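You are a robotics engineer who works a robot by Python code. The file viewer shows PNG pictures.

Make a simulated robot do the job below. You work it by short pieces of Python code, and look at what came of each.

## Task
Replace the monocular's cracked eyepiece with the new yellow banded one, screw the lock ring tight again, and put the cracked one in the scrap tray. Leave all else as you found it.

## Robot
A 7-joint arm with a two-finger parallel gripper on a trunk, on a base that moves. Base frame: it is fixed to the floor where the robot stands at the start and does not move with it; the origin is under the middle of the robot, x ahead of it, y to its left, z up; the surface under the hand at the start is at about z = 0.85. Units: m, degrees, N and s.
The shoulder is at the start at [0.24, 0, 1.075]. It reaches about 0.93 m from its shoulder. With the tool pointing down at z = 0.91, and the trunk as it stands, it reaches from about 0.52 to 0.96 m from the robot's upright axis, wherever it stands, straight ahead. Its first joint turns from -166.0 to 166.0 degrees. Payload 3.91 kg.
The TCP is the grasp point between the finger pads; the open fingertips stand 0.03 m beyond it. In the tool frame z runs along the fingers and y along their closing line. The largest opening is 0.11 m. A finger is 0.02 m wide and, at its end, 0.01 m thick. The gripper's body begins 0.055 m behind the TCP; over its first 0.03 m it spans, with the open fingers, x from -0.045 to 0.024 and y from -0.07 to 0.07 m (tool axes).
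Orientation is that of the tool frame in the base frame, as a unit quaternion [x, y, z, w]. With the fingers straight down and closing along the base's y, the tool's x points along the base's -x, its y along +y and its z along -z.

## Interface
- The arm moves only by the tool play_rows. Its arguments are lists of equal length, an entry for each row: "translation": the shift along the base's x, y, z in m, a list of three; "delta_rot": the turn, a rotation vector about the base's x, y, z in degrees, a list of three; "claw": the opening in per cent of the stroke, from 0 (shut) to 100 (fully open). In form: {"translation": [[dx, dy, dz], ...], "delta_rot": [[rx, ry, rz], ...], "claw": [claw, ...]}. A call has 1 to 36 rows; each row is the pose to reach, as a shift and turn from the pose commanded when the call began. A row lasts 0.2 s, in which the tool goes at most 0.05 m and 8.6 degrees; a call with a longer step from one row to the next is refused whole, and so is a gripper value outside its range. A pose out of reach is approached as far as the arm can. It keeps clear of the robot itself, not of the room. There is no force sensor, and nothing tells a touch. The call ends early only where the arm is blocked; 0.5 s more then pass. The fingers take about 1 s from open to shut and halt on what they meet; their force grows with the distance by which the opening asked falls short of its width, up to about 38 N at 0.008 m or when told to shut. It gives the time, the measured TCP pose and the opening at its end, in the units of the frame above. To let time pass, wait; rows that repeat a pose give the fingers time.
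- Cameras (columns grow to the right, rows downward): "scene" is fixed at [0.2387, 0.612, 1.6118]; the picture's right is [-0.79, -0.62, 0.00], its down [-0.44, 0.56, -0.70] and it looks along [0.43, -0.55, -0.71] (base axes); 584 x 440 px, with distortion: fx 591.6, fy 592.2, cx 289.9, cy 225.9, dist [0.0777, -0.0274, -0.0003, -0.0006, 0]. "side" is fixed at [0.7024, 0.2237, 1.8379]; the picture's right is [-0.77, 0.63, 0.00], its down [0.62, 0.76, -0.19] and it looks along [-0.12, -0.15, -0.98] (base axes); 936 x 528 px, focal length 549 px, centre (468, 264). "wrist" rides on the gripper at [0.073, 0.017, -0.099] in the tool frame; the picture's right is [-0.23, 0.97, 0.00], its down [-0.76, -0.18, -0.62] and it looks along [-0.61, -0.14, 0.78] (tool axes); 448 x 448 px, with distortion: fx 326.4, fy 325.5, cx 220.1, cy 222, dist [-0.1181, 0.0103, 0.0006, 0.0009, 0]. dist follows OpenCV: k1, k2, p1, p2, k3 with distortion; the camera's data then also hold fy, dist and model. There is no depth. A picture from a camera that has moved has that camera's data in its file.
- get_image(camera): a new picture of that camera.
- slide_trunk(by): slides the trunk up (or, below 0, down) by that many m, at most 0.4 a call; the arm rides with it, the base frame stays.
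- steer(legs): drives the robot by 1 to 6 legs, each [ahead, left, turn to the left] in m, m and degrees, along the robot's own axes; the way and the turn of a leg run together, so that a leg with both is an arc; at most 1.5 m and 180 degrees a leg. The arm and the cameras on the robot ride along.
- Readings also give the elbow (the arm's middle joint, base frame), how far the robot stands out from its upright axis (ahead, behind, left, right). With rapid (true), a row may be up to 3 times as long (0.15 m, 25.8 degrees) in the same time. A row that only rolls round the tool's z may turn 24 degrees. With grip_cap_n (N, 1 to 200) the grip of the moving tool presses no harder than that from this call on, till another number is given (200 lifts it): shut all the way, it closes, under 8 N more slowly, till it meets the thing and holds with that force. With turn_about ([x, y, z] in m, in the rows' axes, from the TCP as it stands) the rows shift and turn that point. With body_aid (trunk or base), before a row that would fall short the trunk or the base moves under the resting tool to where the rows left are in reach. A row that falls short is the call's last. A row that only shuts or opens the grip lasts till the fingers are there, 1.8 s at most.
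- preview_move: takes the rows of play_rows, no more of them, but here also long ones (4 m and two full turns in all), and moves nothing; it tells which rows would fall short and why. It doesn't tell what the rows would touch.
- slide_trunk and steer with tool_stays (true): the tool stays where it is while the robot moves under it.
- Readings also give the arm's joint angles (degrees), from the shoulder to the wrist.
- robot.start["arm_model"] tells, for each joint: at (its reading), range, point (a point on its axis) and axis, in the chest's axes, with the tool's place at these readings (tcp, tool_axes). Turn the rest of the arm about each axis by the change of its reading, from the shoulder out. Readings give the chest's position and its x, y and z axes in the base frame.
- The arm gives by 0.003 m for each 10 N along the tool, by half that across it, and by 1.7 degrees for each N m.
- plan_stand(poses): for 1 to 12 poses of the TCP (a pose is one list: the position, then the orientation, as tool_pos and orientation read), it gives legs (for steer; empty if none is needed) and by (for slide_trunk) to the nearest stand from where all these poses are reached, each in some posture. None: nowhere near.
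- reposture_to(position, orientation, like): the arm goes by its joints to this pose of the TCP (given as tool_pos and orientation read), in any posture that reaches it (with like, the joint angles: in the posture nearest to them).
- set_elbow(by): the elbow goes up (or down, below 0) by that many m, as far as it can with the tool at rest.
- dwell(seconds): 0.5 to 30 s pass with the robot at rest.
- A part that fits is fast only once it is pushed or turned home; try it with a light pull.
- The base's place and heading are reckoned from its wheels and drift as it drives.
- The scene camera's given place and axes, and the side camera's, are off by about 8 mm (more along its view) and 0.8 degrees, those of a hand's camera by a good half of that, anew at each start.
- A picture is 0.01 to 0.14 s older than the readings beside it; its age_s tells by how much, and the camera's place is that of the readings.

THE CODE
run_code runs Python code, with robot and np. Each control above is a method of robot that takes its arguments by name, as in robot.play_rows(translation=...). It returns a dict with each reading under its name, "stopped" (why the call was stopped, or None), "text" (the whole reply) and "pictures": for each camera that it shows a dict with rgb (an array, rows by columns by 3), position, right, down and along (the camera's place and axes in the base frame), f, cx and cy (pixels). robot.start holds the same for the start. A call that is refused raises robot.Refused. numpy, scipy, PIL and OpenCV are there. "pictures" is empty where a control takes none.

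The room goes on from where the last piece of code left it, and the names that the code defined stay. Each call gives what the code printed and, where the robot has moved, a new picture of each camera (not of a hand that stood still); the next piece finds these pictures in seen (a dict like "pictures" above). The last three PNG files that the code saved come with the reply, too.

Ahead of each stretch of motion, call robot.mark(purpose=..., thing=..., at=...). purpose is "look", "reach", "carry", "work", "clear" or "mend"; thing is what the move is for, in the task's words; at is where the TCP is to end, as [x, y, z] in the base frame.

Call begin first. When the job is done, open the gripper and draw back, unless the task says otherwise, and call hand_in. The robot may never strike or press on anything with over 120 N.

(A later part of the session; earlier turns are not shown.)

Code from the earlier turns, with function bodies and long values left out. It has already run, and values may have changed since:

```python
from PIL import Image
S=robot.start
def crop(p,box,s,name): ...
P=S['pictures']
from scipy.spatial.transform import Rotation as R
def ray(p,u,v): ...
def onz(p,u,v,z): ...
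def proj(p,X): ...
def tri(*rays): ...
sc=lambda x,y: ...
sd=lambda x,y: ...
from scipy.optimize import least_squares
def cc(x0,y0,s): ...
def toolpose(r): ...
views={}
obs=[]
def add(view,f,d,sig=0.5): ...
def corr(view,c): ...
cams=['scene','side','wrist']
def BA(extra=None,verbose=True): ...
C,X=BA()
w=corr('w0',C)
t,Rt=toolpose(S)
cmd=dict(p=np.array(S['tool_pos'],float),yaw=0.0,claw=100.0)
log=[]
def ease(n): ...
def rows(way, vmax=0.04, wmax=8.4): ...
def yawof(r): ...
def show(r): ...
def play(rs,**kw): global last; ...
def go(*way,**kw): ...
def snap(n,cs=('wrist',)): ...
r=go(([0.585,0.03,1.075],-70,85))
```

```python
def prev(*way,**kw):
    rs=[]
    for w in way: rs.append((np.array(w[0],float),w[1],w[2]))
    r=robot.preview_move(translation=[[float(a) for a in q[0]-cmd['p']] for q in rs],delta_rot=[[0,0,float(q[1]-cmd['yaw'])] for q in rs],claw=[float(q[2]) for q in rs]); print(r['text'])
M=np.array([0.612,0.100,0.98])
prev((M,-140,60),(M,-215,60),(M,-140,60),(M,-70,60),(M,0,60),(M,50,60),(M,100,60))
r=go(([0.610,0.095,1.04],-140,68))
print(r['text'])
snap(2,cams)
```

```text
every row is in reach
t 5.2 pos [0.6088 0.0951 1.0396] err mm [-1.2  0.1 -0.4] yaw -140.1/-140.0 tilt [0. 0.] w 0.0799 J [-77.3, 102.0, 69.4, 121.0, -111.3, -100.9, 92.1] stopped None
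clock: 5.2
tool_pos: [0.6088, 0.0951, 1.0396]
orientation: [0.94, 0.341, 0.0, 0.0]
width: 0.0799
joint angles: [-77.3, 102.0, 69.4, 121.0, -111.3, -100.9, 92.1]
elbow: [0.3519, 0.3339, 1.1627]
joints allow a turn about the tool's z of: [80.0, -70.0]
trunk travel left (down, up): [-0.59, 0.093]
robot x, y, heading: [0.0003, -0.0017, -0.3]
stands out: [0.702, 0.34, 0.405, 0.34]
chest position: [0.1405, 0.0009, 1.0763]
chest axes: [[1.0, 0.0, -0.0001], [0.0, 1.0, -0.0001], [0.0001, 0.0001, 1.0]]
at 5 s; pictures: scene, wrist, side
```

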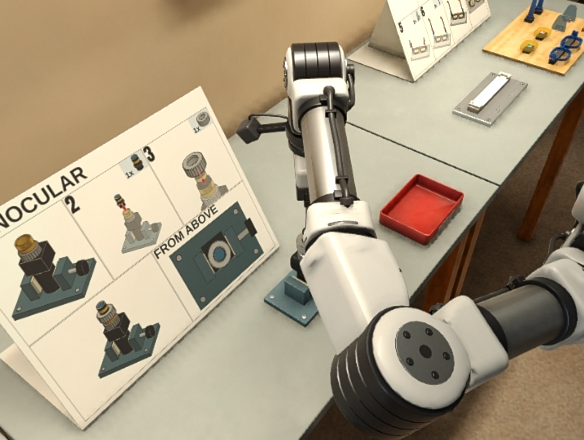

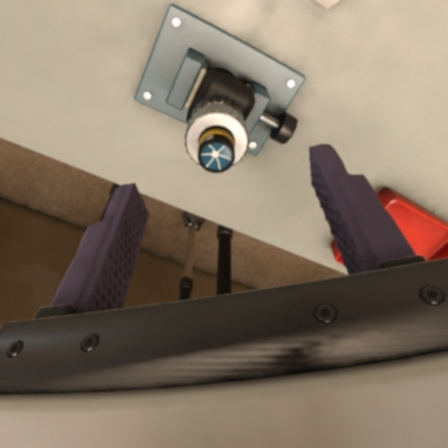

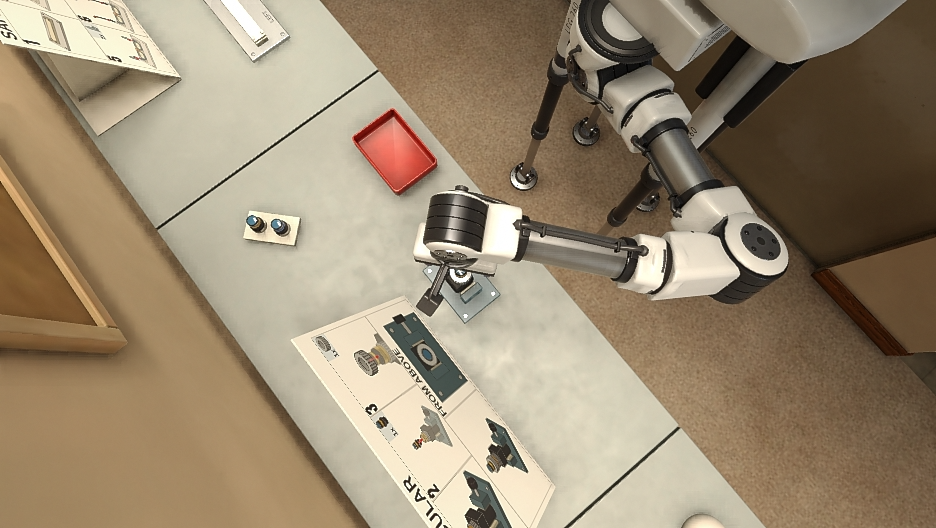

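```python
crop(views['w2'][1],(125,0,315,185),6,'a.png')
crop(views['w1'][1],(190,0,380,100),6,'b.png')
crop(views['w1'][1],(300,200,400,300),8,'c.png')
for v in ('w1','w2'): print(views[v][1]['position'],views[v][2][0])
```

```text
[0.5763 0.106  1.1764] [0.5857 0.0295 1.0759]
[0.675  0.1291 1.1377] [0.6088 0.0951 1.0396]
at 5 s; pictures: a.png, b.png, c.png
```

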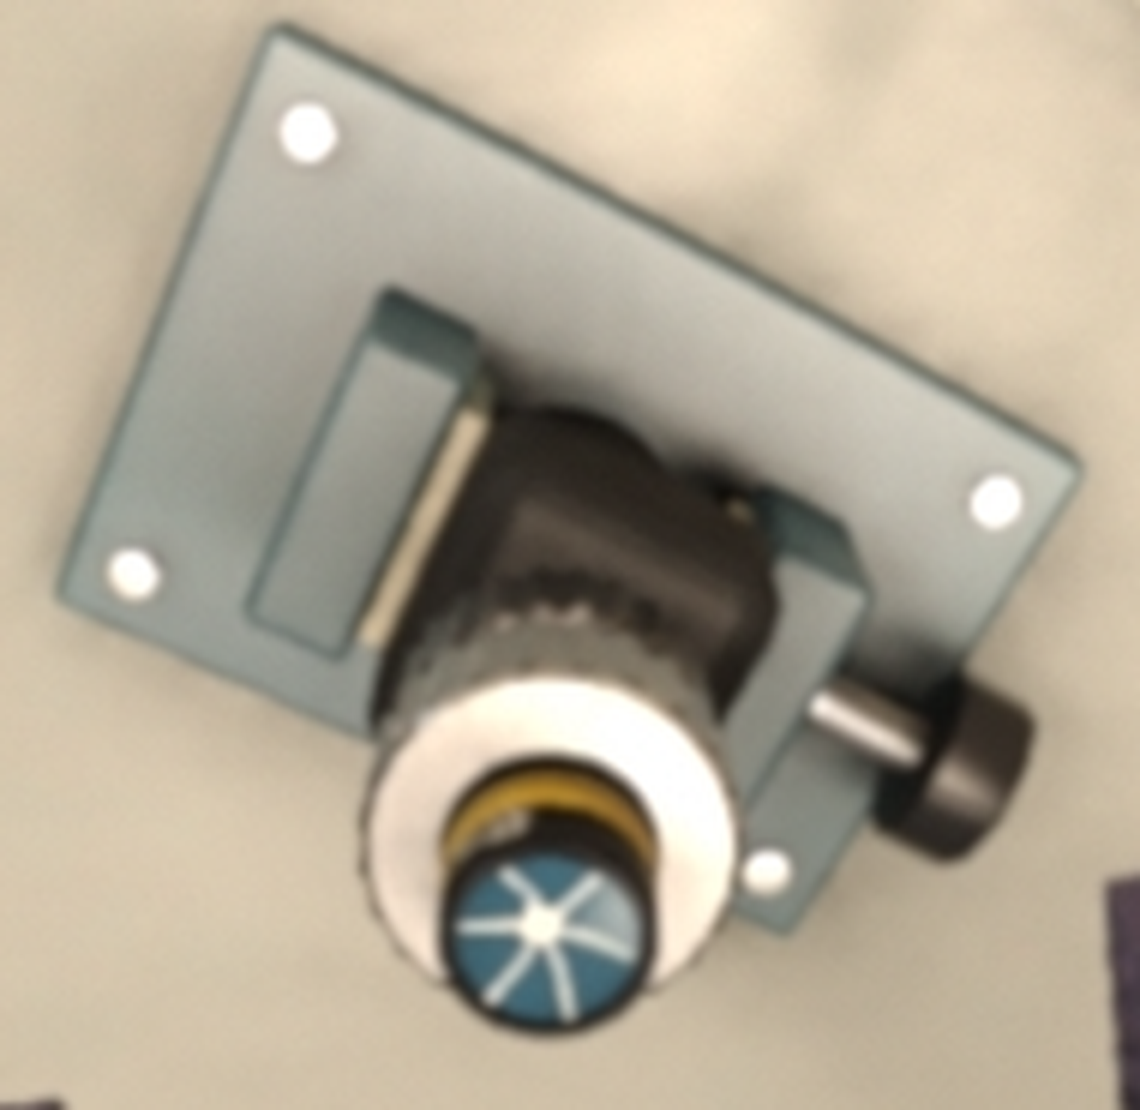

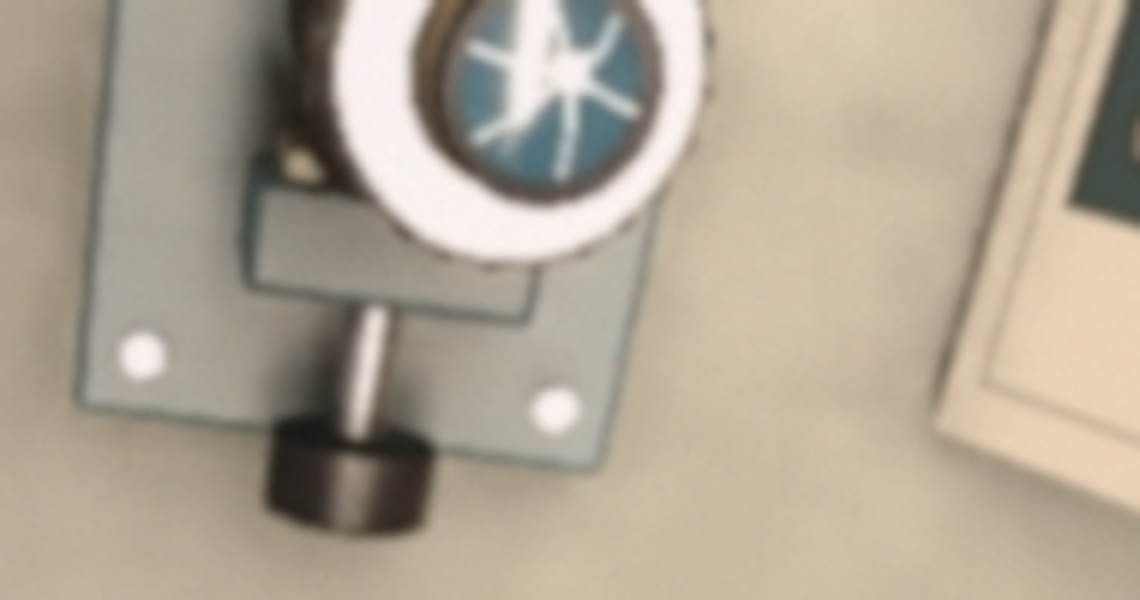

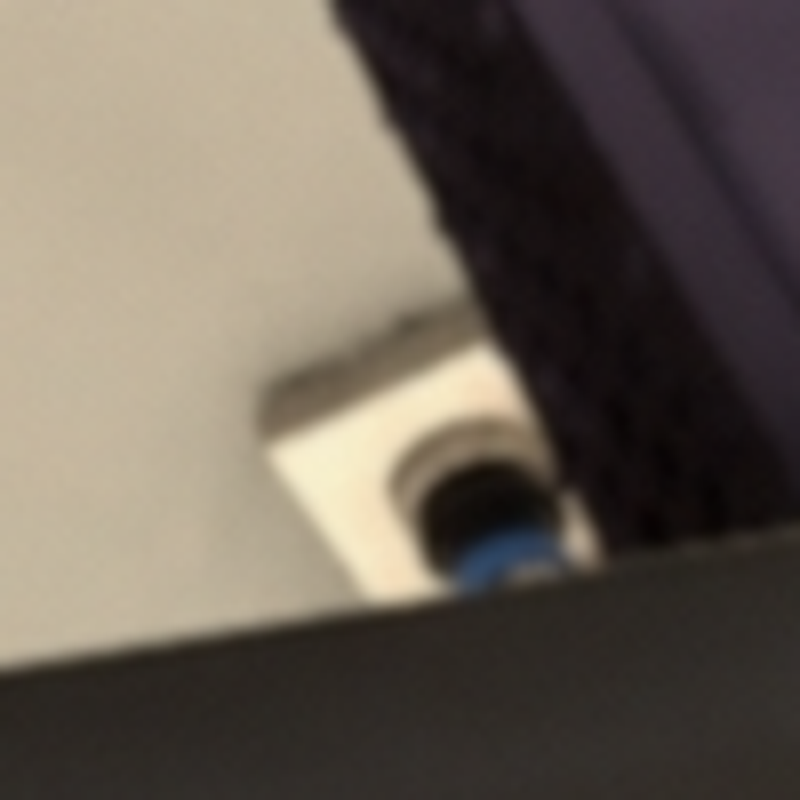

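```python
for v in ('w0','w1','w2'):
    p=views[v][1]; t,Rt=views[v][2]
    print(v,Rt.inv().apply(p['position']-t),Rt.inv().apply(p['along']),Rt.inv().apply(p['right']))
for k in ('wrist',):
    print(seen[k]['position'], last['pictures'].get(k,{}).get('position'))
for i in range(3):
    r=robot.get_image(camera='wrist'); print(r['pictures']['wrist']['position'],r.get('tool_pos'),r['pictures']['wrist']['along'])
add('w2',cc(125,0,6),dict(sD=(308,132),sB=(996,501),sC=(133,574),sA=(766,871),cD=(277,28),cB=(1081,467),cC=(58,596),cA=(786,935),top=(548,938),star=(541,924)),0.4)
add('w1',cc(190,0,6),dict(sA=(143,356),sB=(555,409),cA=(78,405),cB=(601,470),top=(553,85),star=(571,72)),0.4)
add('w1',cc(300,200,8),dict(hA=(267,447)),0.6)
C,X=BA()
```

```text
w0 [ 0.0739  0.0173 -0.0988] [-0.6085 -0.1423  0.7808] [-0.2286  0.9735 -0.0008]
w1 [ 0.075   0.0173 -0.1006] [-0.6067 -0.1442  0.7817] [-0.2284  0.9736  0.0022]
w2 [ 0.0726  0.0164 -0.0981] [-0.6086 -0.1398  0.781 ] [-0.2242  0.9745 -0.0003]
[0.675  0.1291 1.1377] None
[0.675  0.1291 1.1377] None [-0.5567 -0.2829 -0.781 ]
[0.675  0.1291 1.1377] None [-0.5567 -0.2829 -0.781 ]
[0.675  0.1291 1.1377] None [-0.5567 -0.2829 -0.781 ]
cost 18.70360164901632 144
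scene [ 0.0024 -0.006   0.0171] [ 0.3624 -0.1683  0.1264] +- [0.0035 0.0053 0.0066] [0.2725 0.2039 0.22  ]
side [ 0.0017 -0.001  -0.0035] [ 0.0247  0.3794 -0.9229] +- [0.0038 0.0035 0.0053] [0.2045 0.2266 0.1855]
wrist [-0.0028 -0.0032 -0.0026] [ 0.2344  0.2796 -0.5739] +- [0.0006 0.0031 0.0039] [0.1796 0.1231 0.1727]
F1 [ 0.5766 -0.5115  0.8554] [0.0016 0.003  0.006 ]
F1c [ 0.5681 -0.5006  0.8533] [0.0016 0.0029 0.006 ]
F2 [ 0.6468 -0.5106  0.8554] [0.0018 0.0028 0.006 ]
F2c [ 0.6547 -0.5002  0.8532] [0.0018 0.0028 0.006 ]
cA [0.5653 0.0374 0.8528] [0.0005 0.0004 0.0054]
cB [0.6485 0.0387 0.8529] [0.0003 0.0003 0.0054]
cC [0.5643 0.1601 0.8529] [0.0008 0.0007 0.0054]
cD [0.6469 0.1607 0.8528] [0.0005 0.0008 0.0054]
hA [ 0.7647 -0.1791  0.8585] [0.0011 0.0011 0.0057]
hB [ 0.8032 -0.1437  0.8585] [0.0015 0.0014 0.0057]
sA [0.5747 0.047  0.8563] [0.0005 0.0004 0.0054]
sB [0.6389 0.0476 0.8563] [0.0003 0.0003 0.0054]
sC [0.5736 0.1512 0.8563] [0.0008 0.0007 0.0054]
sD [0.6378 0.1518 0.8564] [0.0005 0.0007 0.0054]
seam [ 0.4708 -0.3372  0.8445] [0.0011 0.0019 0.0058]
star [0.6078 0.1008 0.9834] [0.0004 0.0004 0.005 ]
top [0.6065 0.0994 0.9825] [0.0004 0.0004 0.005 ]
res w0 cA [1.2461 0.0884]
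res sc0 seam [-1.3621  0.0892]
at 5 s; pictures: none, as the robot has not moved
```

```python
def tile(items,name,s=6):
    ims=[]
    for p,box in items:
        a=p['rgb'] if isinstance(p,dict) else p
        im=Image.fromarray(a).crop(box); ims.append(im.resize((int(im.width*s),int(im.height*s)),Image.BICUBIC))
    W=sum(i.width for i in ims);H=max(i.height for i in ims); o=Image.new('RGB',(W,H));x=0
    for i in ims: o.paste(i,(x,0));x+=i.width
    o.save(name)
def gam(p,g=.55): return (255*(p['rgb']/255.)**g).astype(np.uint8)
for v,n in (('w0','a'),('w1','b'),('w2','c')):
    tile([(gam(views[v][1]),(60,170,160,320)),(gam(views[v][1]),(300,130,400,280))],n+'.png',7)
```

```text
at 5 s; pictures: a.png, b.png, c.png
```

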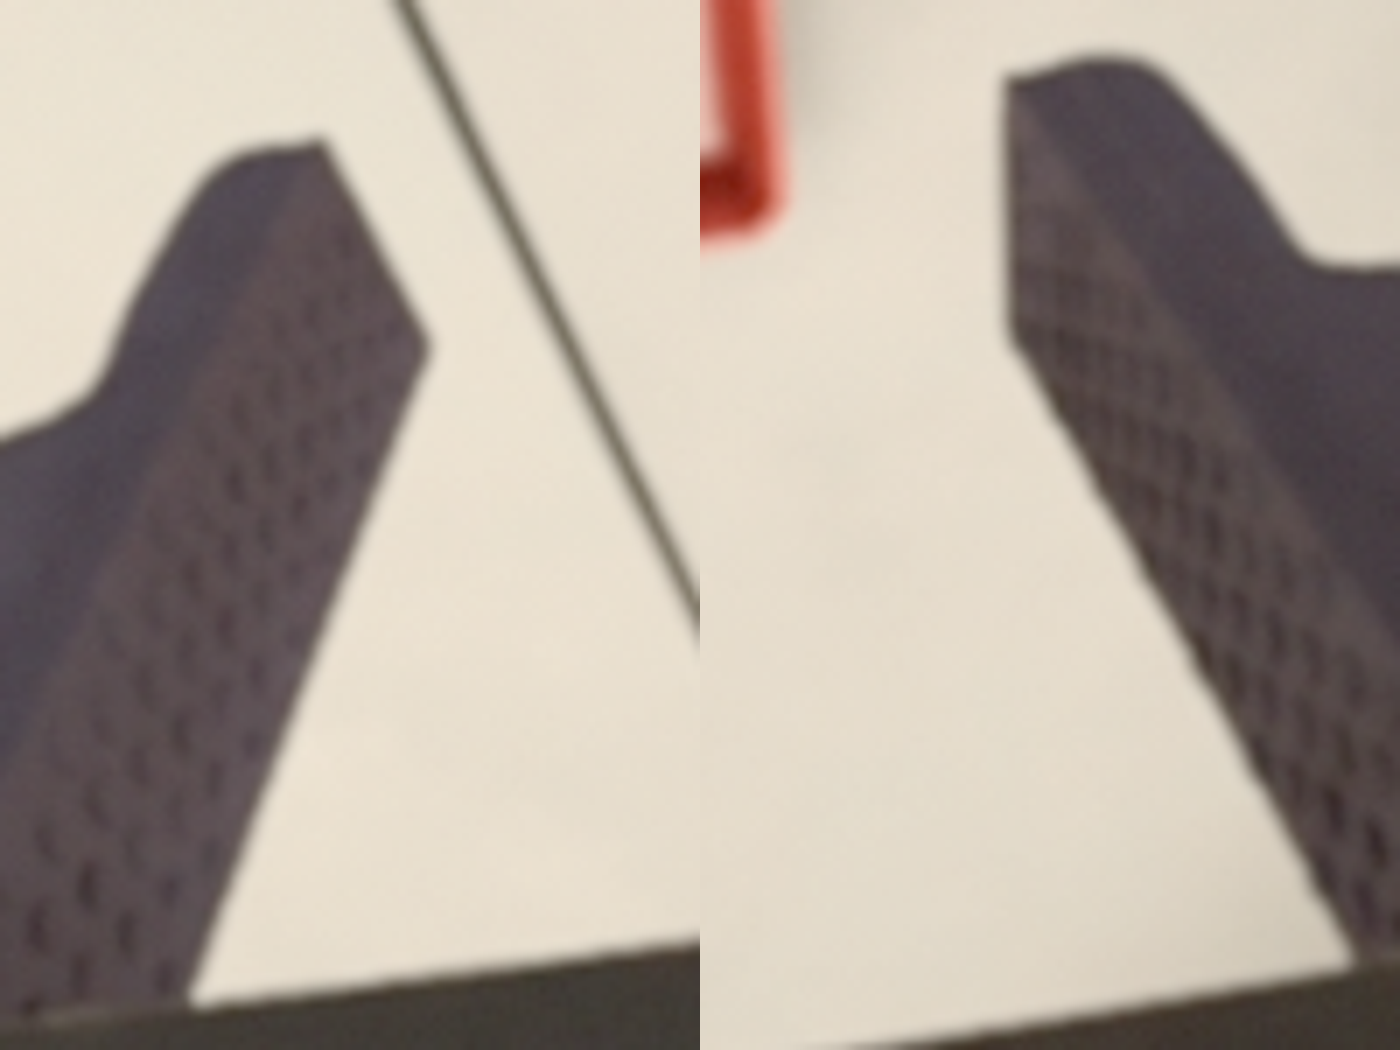

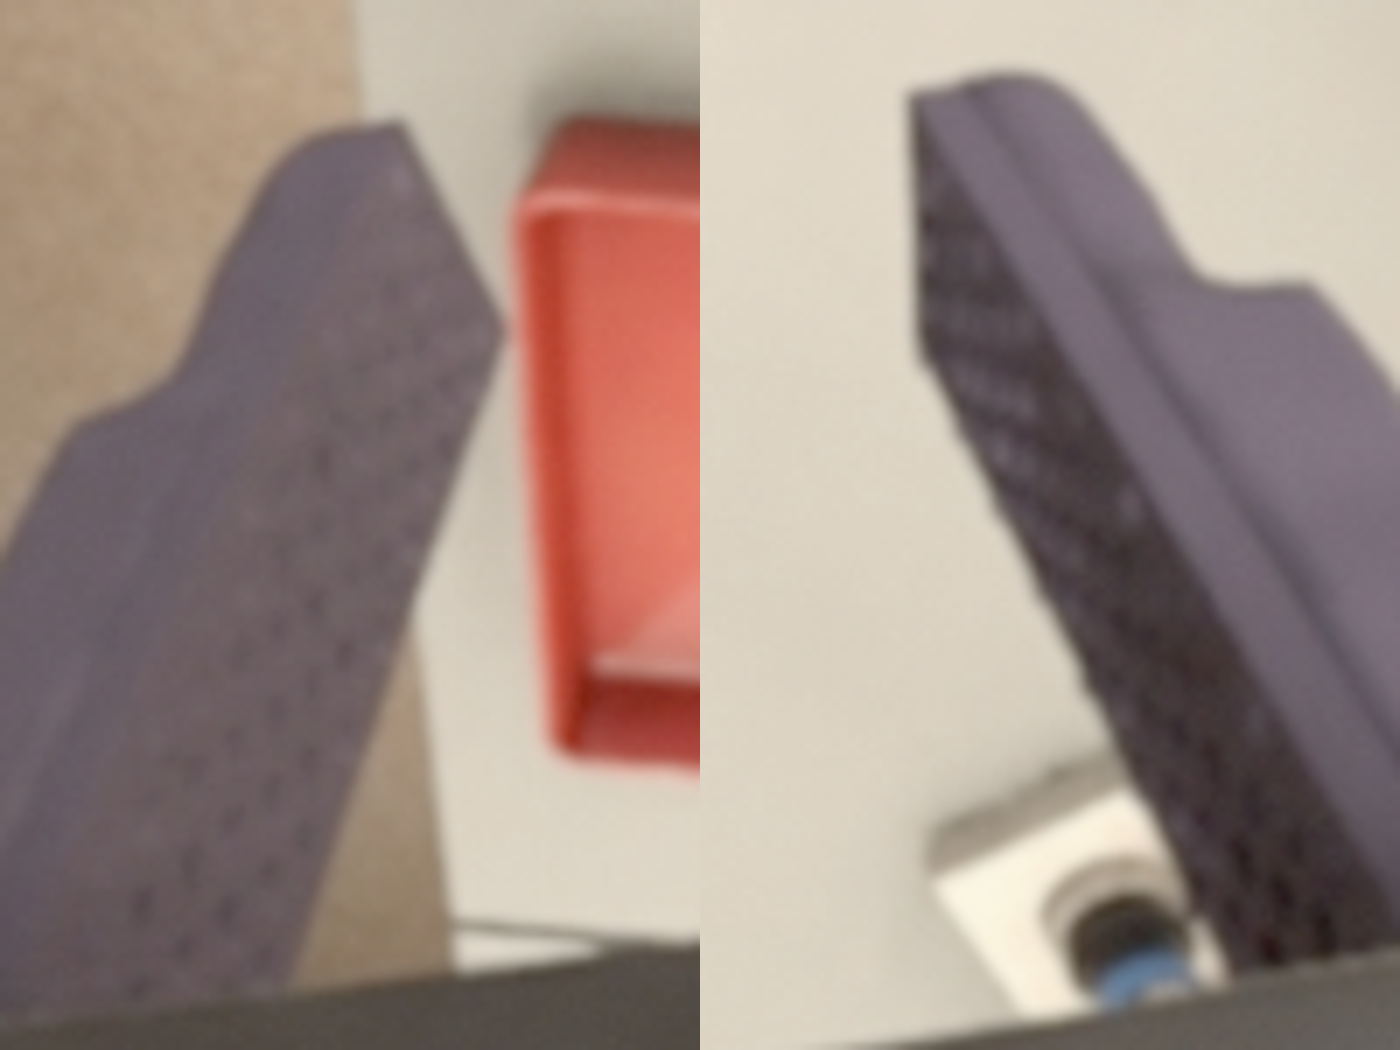

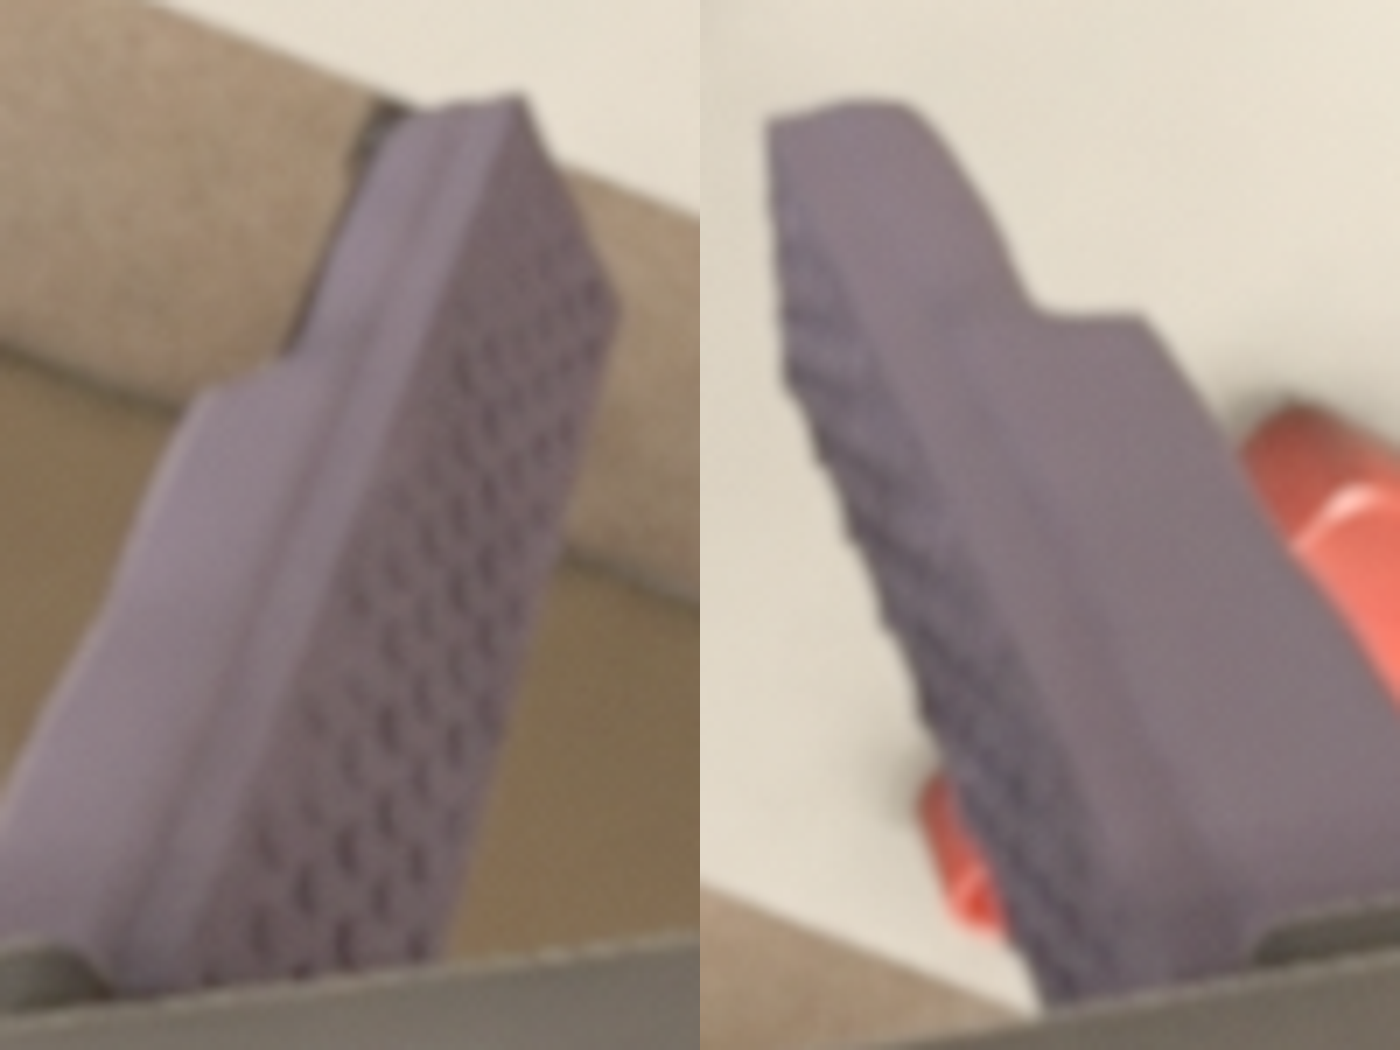

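```python
R0=R.from_quat([0,1,0,0])
def Rc(yaw): return R.from_euler('z',yaw,degrees=True)*R0
cpose={'w0':(np.array(S['tool_pos']),0.),'w1':(np.array([.585,.03,1.075]),-70.),'w2':(np.array([.610,.095,1.04]),-140.)}
mp=np.array([.0735,.017,-.099]); mR=R.from_matrix(np.array([[-.228,.9737,0],[-.7605,-.178,-.6245],[-.608,-.1423,.781]]).T)
def wcam(d,t=np.zeros(3),Rt=R.identity()):
    q={k:P['wrist'][k] for k in('f','fy','cx','cy','dist')}
    q['position']=t+Rt.apply(mp+d[:3]); q['right'],q['down'],q['along']=(Rt*mR*R.from_rotvec(d[3:6])).as_matrix().T
    return q
L=cc(60,170,7); Rr=lambda x,y:cc(300,130,7)(x-700,y)
fing=[(.11,L(325,134),L(433,349),Rr(1003,74),Rr(1009,335)),(.0981,L(402,118),L(507,331),Rr(908,93),Rr(919,355)),(.0799,L(523,91),L(624,304),Rr(764,119),Rr(785,382))]
def BA2(verbose=True,extra=None):
    names=sorted({o[1] for o in obs if sum(1 for p in obs if p[1]==o[1])>1})
    O=[o for o in obs if o[1] in names]
    wv=[v for v in cpose if any(o[0]==v for o in O)]
    X0=[tri(*[ray(views[o[0]][1],*o[2]) for o in O if o[1]==n])[0] for n in names]
    n0=18+6*len(wv)+3
    def un(x): return {c:x[6*i:6*i+6] for i,c in enumerate(cams)},{v:x[18+6*i:24+6*i] for i,v in enumerate(wv)},x[n0-3:n0],{n:x[n0+3*i:n0+3+3*i] for i,n in enumerate(names)}
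    def mk(c,dv):
        Q={}
        for v in {o[0] for o in O}:
            if v in dv: Q[v]=wcam(c['wrist'],cpose[v][0]+dv[v][:3],R.from_rotvec(dv[v][3:])*Rc(cpose[v][1]))
            else: Q[v]=corr(v,c)
        return Q
    byv={}
    for o in O: byv.setdefault(o[0],[]).append(o)
    O=[o for v in byv for o in byv[v]]
    def res(x):
        c,dv,f,X=un(x); Q=mk(c,dv); r=[]
        for v,oo in byv.items():
            r+=list(((proj(Q[v],np.array([X[o[1]] for o in oo]))-np.array([o[2] for o in oo]))/np.array([o[3] for o in oo])[:,None]).ravel())
        for k,g in zip(cams,(1,1,.6)): r+=list(c[k][:3]/(np.array([.006,.006,.009 if g==1 else .006])*g))+list(c[k][3:]/(np.radians(.6)*g))
        for v in dv: r+=list(dv[v][:3]/.0004)+list(dv[v][3:]/np.radians(.12))
        q=wcam(c['wrist']); r+=list(f/np.array([.001,.0007,.001]))
        for w,*uv in fing:
            hx=.01+f[0]; hy=w/2+f[1]; z=.03+f[2]
            r+=list(((proj(q,np.array([(hx,-hy,z),(-hx,-hy,z),(hx,hy,z),(-hx,hy,z)]))-np.array(uv))/.6).ravel())
        for grp in (['sA','sB','sC','sD'],['cA','cB','cC','cD'],['F1','F2'],['F1c','F2c'],['hA','hB','hC','hD']):
            g=[X[n][2] for n in grp if n in X]; r+=list((np.array(g)-np.mean(g))/.0003)
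        if extra: r+=list(extra(c,X,Q))
        return np.array(r)
    s=least_squares(res,np.r_[np.zeros(n0),np.ravel(X0)],x_scale=.001,loss='soft_l1',max_nfev=40)
    c,dv,f,X=un(s.x); sg=un(np.sqrt(np.diag(np.linalg.inv(s.jac.T@s.jac))))
    if verbose:
        print('cost',s.cost,len(s.fun),'finger',f)
        for k in cams: print(k,c[k][:3],np.degrees(c[k][3:]),'+-',sg[0][k][:3],np.degrees(sg[0][k][3:]))
        for v in dv: print(v,1000*dv[v][:3],np.degrees(dv[v][3:]))
        for n in names: print(n,X[n],sg[3][n])
        for i,o in enumerate(O):
            e=s.fun[2*i:2*i+2]*o[3]
            if np.abs(e).max()>1: print('res',o[0],o[1],e)
    return c,X,mk(c,dv)
C,X,Q=BA2()
def circ(c,rad,n=60):
    a=np.linspace(0,2*np.pi,n); return np.array(c)+rad*np.c_[np.cos(a),np.sin(a),0*a]
def overlay(rgb,q,curves,box,s,name=None):
    from PIL import ImageDraw
    im=Image.fromarray(rgb).crop(box); im=im.resize((int(im.width*s),int(im.height*s)),Image.BICUBIC); d=ImageDraw.Draw(im)
    for cu in curves:
        uv=(proj(q,cu)+.5-np.array(box[:2]))*s
        for u,v in uv: d.ellipse((u-1,v-1,u+1,v+1),fill=(255,0,0))
    if name: im.save(name)
    return im
def fitcirc(pts,c0,r0,fixxy=None):
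    # pts: list of (cam,uv)
    def res(x):
        c=x[:3] if fixxy is None else np.r_[fixxy,x[2]]
        return [np.linalg.norm(onz(q,*uv,c[2])[:2]-c[:2])-x[3] for q,uv in pts]
    s=least_squares(res,np.r_[c0,r0],x_scale=.001); return s.x,np.abs(s.fun).max()
f2=cc(125,0,6);f1=cc(190,0,6)
pts=[(Q['w2'],f2(*u)) for u in [(550,677),(370,850),(737,850),(420,730),(680,728),(405,950),(700,950)]]+[(Q['w1'],f1(*u)) for u in [(334,80),(510,262),(704,60),(390,210),(640,205)]]
print('ring top',fitcirc(pts,[.607,.1,.965],.017))
pts=[(Q['w2'],f2(*u)) for u in [(440,935),(657,935),(548,1038),(470,1006),(625,1008)]]+[(Q['w1'],f1(*u)) for u in [(443,85),(663,80),(550,203),(630,165)]]
print('eyepiece top',fitcirc(pts,[.607,.1,.98],.009))
```

```text
cost 20.00342961587134 189 finger [-0.0005  0.0003  0.0001]
scene [ 0.0021 -0.005   0.0166] [ 0.5535 -0.1848  0.5714] +- [0.0036 0.0045 0.0069] [0.2794 0.216  0.2209]
side [ 0.0002 -0.0017 -0.004 ] [-0.0514  0.3546 -0.6008] +- [0.004  0.0037 0.0044] [0.2179 0.2422 0.1836]
wrist [ 0.004  -0.     -0.0005] [ 0.2242 -0.0381 -0.2117] +- [0.0008 0.0005 0.0013] [0.2008 0.1581 0.1017]
w0 [-0.151   0.0296 -0.0065] [-0.0334  0.1296  0.09  ]
w1 [ 0.2814 -0.0423  0.0721] [-0.0359 -0.2619 -0.048 ]
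w2 [-0.0942  0.0403 -0.0752] [ 0.0351  0.0369 -0.001 ]
F1 [ 0.5752 -0.5119  0.8562] [0.0018 0.0035 0.0036]
F1c [ 0.5668 -0.5009  0.854 ] [0.0018 0.0034 0.0036]
F2 [ 0.6455 -0.5114  0.8561] [0.0019 0.0034 0.0036]
F2c [ 0.6534 -0.5011  0.854 ] [0.0019 0.0033 0.0036]
cA [0.5669 0.0369 0.8537] [0.0007 0.0006 0.002 ]
cB [0.6499 0.0376 0.8538] [0.0007 0.0006 0.002 ]
cC [0.5668 0.1599 0.8538] [0.0008 0.0009 0.002 ]
cD [0.6496 0.1598 0.8537] [0.0007 0.0009 0.002 ]
hA [ 0.7652 -0.1805  0.8586] [0.0013 0.0014 0.0027]
hB [ 0.804  -0.1456  0.8586] [0.0017 0.0015 0.0027]
sA [0.5763 0.0463 0.8572] [0.0007 0.0006 0.002 ]
sB [0.6404 0.0465 0.8572] [0.0007 0.0006 0.002 ]
sC [0.576  0.1509 0.8572] [0.0008 0.0009 0.002 ]
sD [0.6405 0.1509 0.8573] [0.0007 0.0009 0.002 ]
seam [ 0.4705 -0.3373  0.8444] [0.0013 0.0021 0.0033]
star [0.6092 0.0995 0.9829] [0.0005 0.0005 0.0014]
top [0.608  0.0982 0.9823] [0.0005 0.0005 0.0014]
res sc0 seam [-1.3379  0.0669]
res w0 cA [1.1621 0.1957]
ring top (array([0.6078, 0.0981, 0.9644, 0.0176]), np.float64(0.0002795627448818061))
eyepiece top (array([0.6079, 0.0981, 0.9831, 0.0096]), np.float64(9.733003118955925e-05))
at 5 s; pictures: none, as the robot has not moved
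```

```python
A=np.array([0.6079,0.0981])
cu=[circ([*A,.9831],.0096,30),circ([*A,.9644],.018,40),circ([*A,.949],.018,40),circ([*A,.930],.016,40)]
i1=overlay(P['scene']['rgb'],Q['sc0'],cu,(288,220,330,275),16)
i2=overlay(gam(P['scene'],.7),Q['sc0'],[],(288,220,330,275),16)
o=Image.new('RGB',(i1.width*2,i1.height));o.paste(i1,(0,0));o.paste(i2,(i1.width,0));o.save('a.png')
overlay(views['w2'][1]['rgb'],Q['w2'],cu,(175,85,260,180),10,'b.png')
```

```text
at 5 s; pictures: a.png, b.png
```

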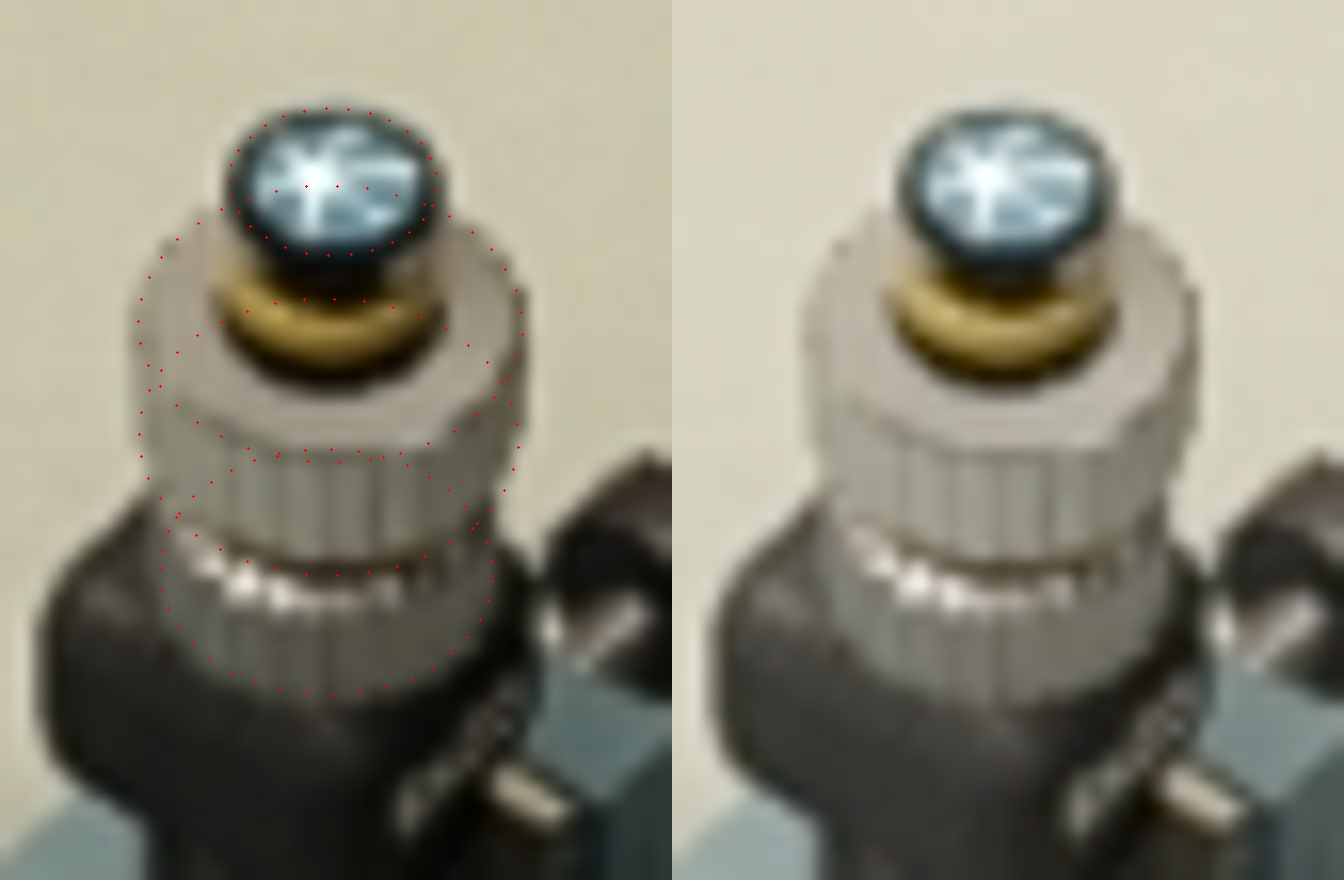

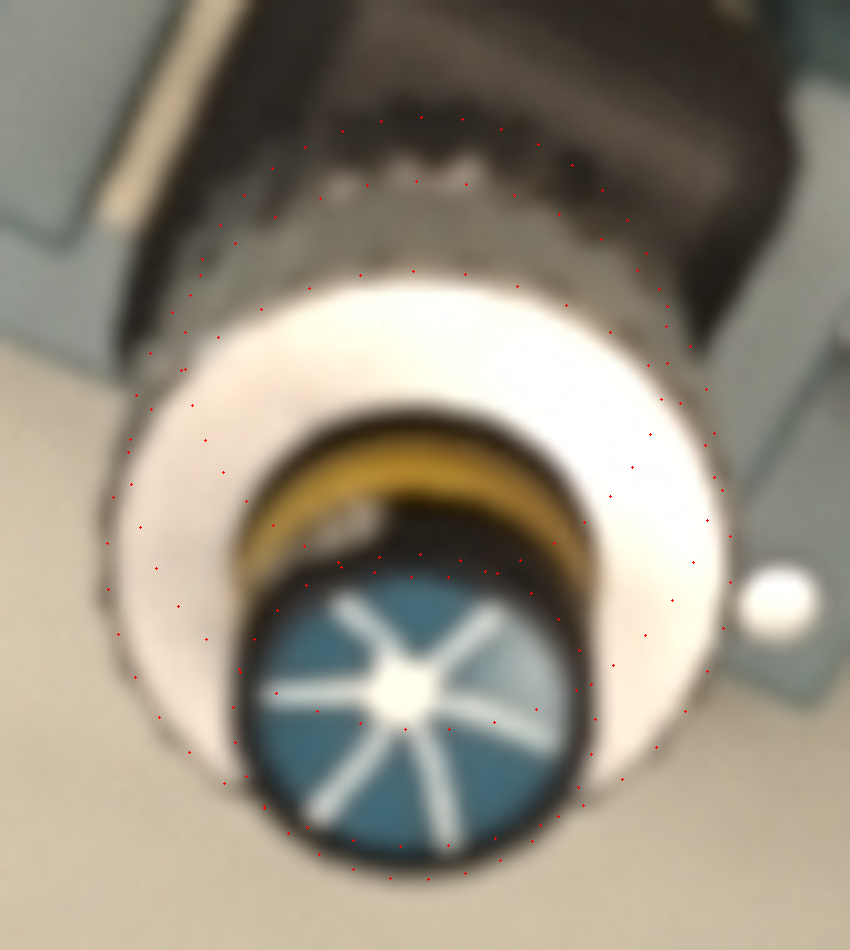

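```python
robot.mark(purpose='reach',thing='lock ring',at=[A[0],A[1],0.9815])
rs=rows([([*A,1.01],-190,50),([*A,0.9815],-210,50,0.01)])
rs=[(p,y,50) for p,y,c in rs]
r=play(rs); print(r['text'])
def wsnap(n):
    snap(n); cpose['w%s'%n]=(cmd['p'].copy(),cmd['yaw']); return views['w%s'%n][1]
def cur(): return wcam(C['wrist'],cmd['p'],Rc(cmd['yaw']))
p=wsnap(3)
overlay(p['rgb'],cur(),cu,(140,60,330,280),5,'a.png')
```

```text
t 7.4 pos [0.6073 0.0978 0.9809] err mm [-0.6 -0.3 -0.6] yaw -210.1/-210.0 tilt [-0.11  0.03] w 0.055 J [-77.8, 95.2, 74.6, 125.0, -103.3, -99.5, 161.0] stopped None
clock: 7.4
tool_pos: [0.6073, 0.0978, 0.9809]
orientation: [0.966, -0.26, -0.001, 0.0]
width: 0.055
joint angles: [-77.8, 95.2, 74.6, 125.0, -103.3, -99.5, 161.0]
elbow: [0.3453, 0.3391, 1.1162]
joints allow a turn about the tool's z of: [10.0, -150.0]
trunk travel left (down, up): [-0.59, 0.093]
robot x, y, heading: [0.0003, -0.0017, -0.3]
stands out: [0.687, 0.34, 0.41, 0.34]
chest position: [0.1404, 0.0009, 1.076]
chest axes: [[1.0, 0.0, 0.0], [0.0, 1.0, 0.0], [0.0, 0.0, 1.0]]
at 7 s; pictures: scene, wrist, side, a.png
```

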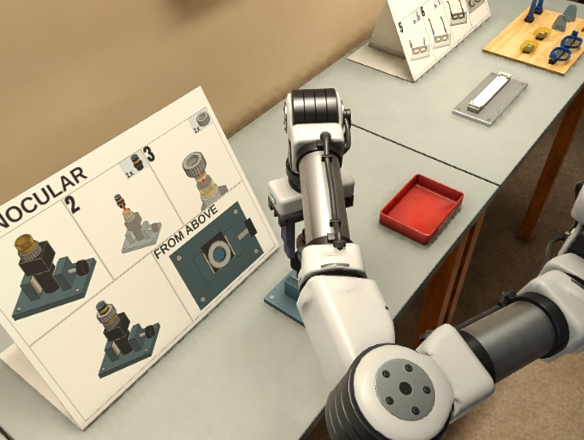

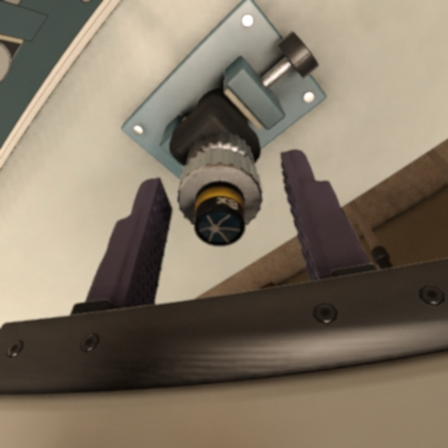

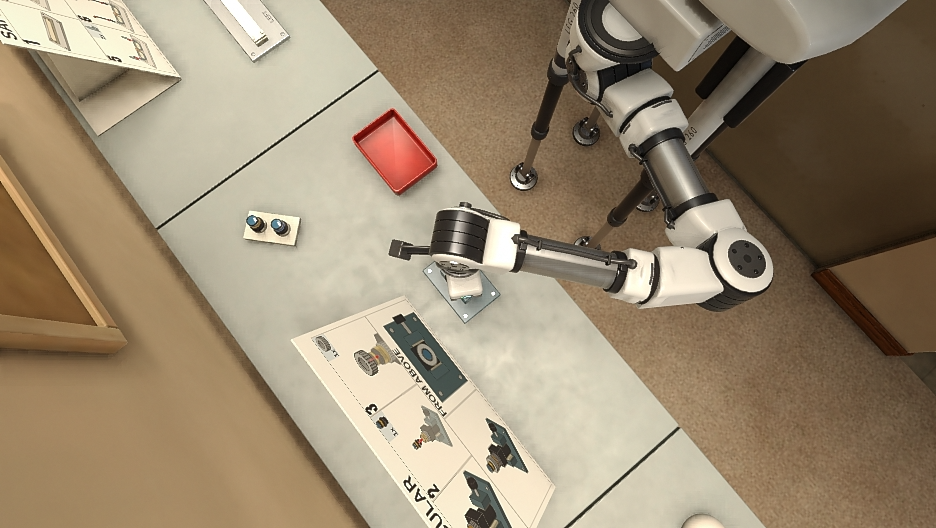

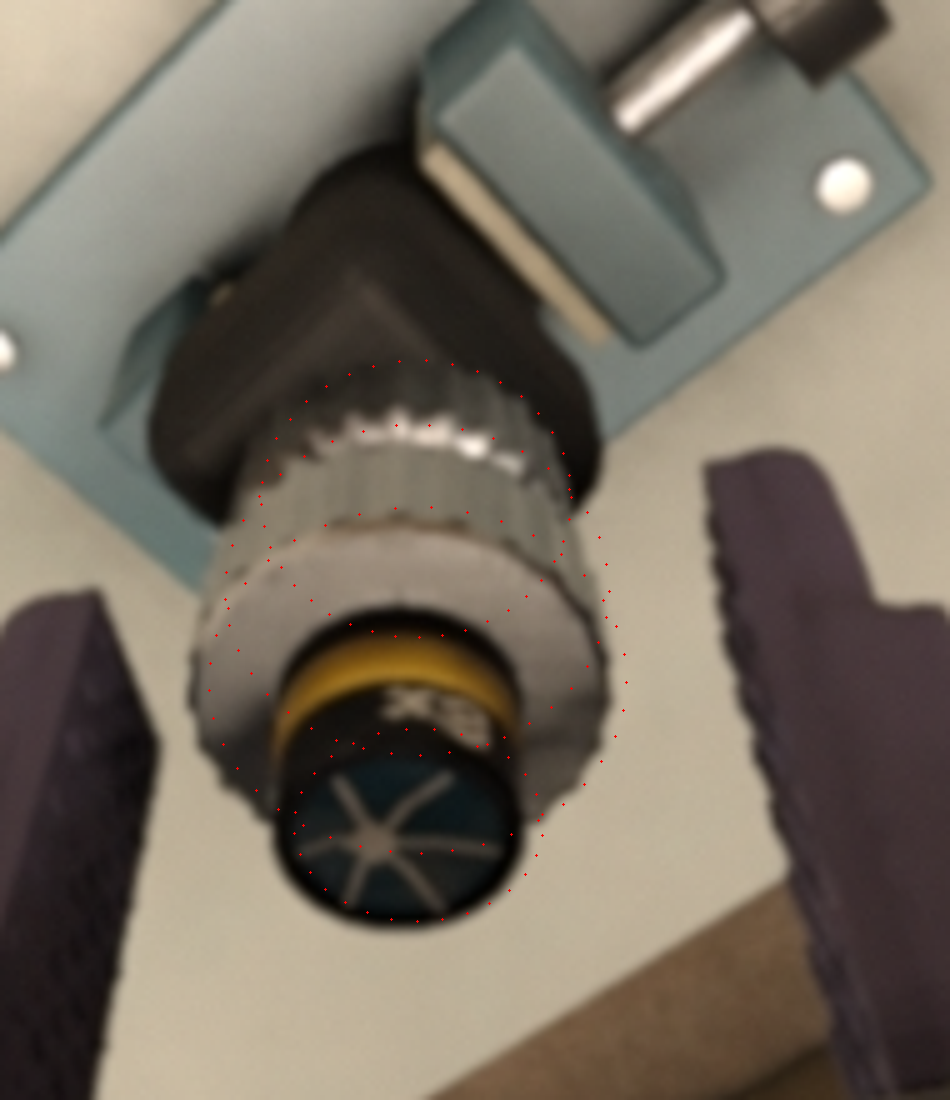

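```python
crop(views['w3'][1],(110,0,340,260),5,'a.png')
tile([(gam(views['w3'][1]),(110,170,210,320)),(gam(views['w3'][1]),(260,130,360,280))],'b.png',7)
```

```text
at 7 s; pictures: a.png, b.png
```

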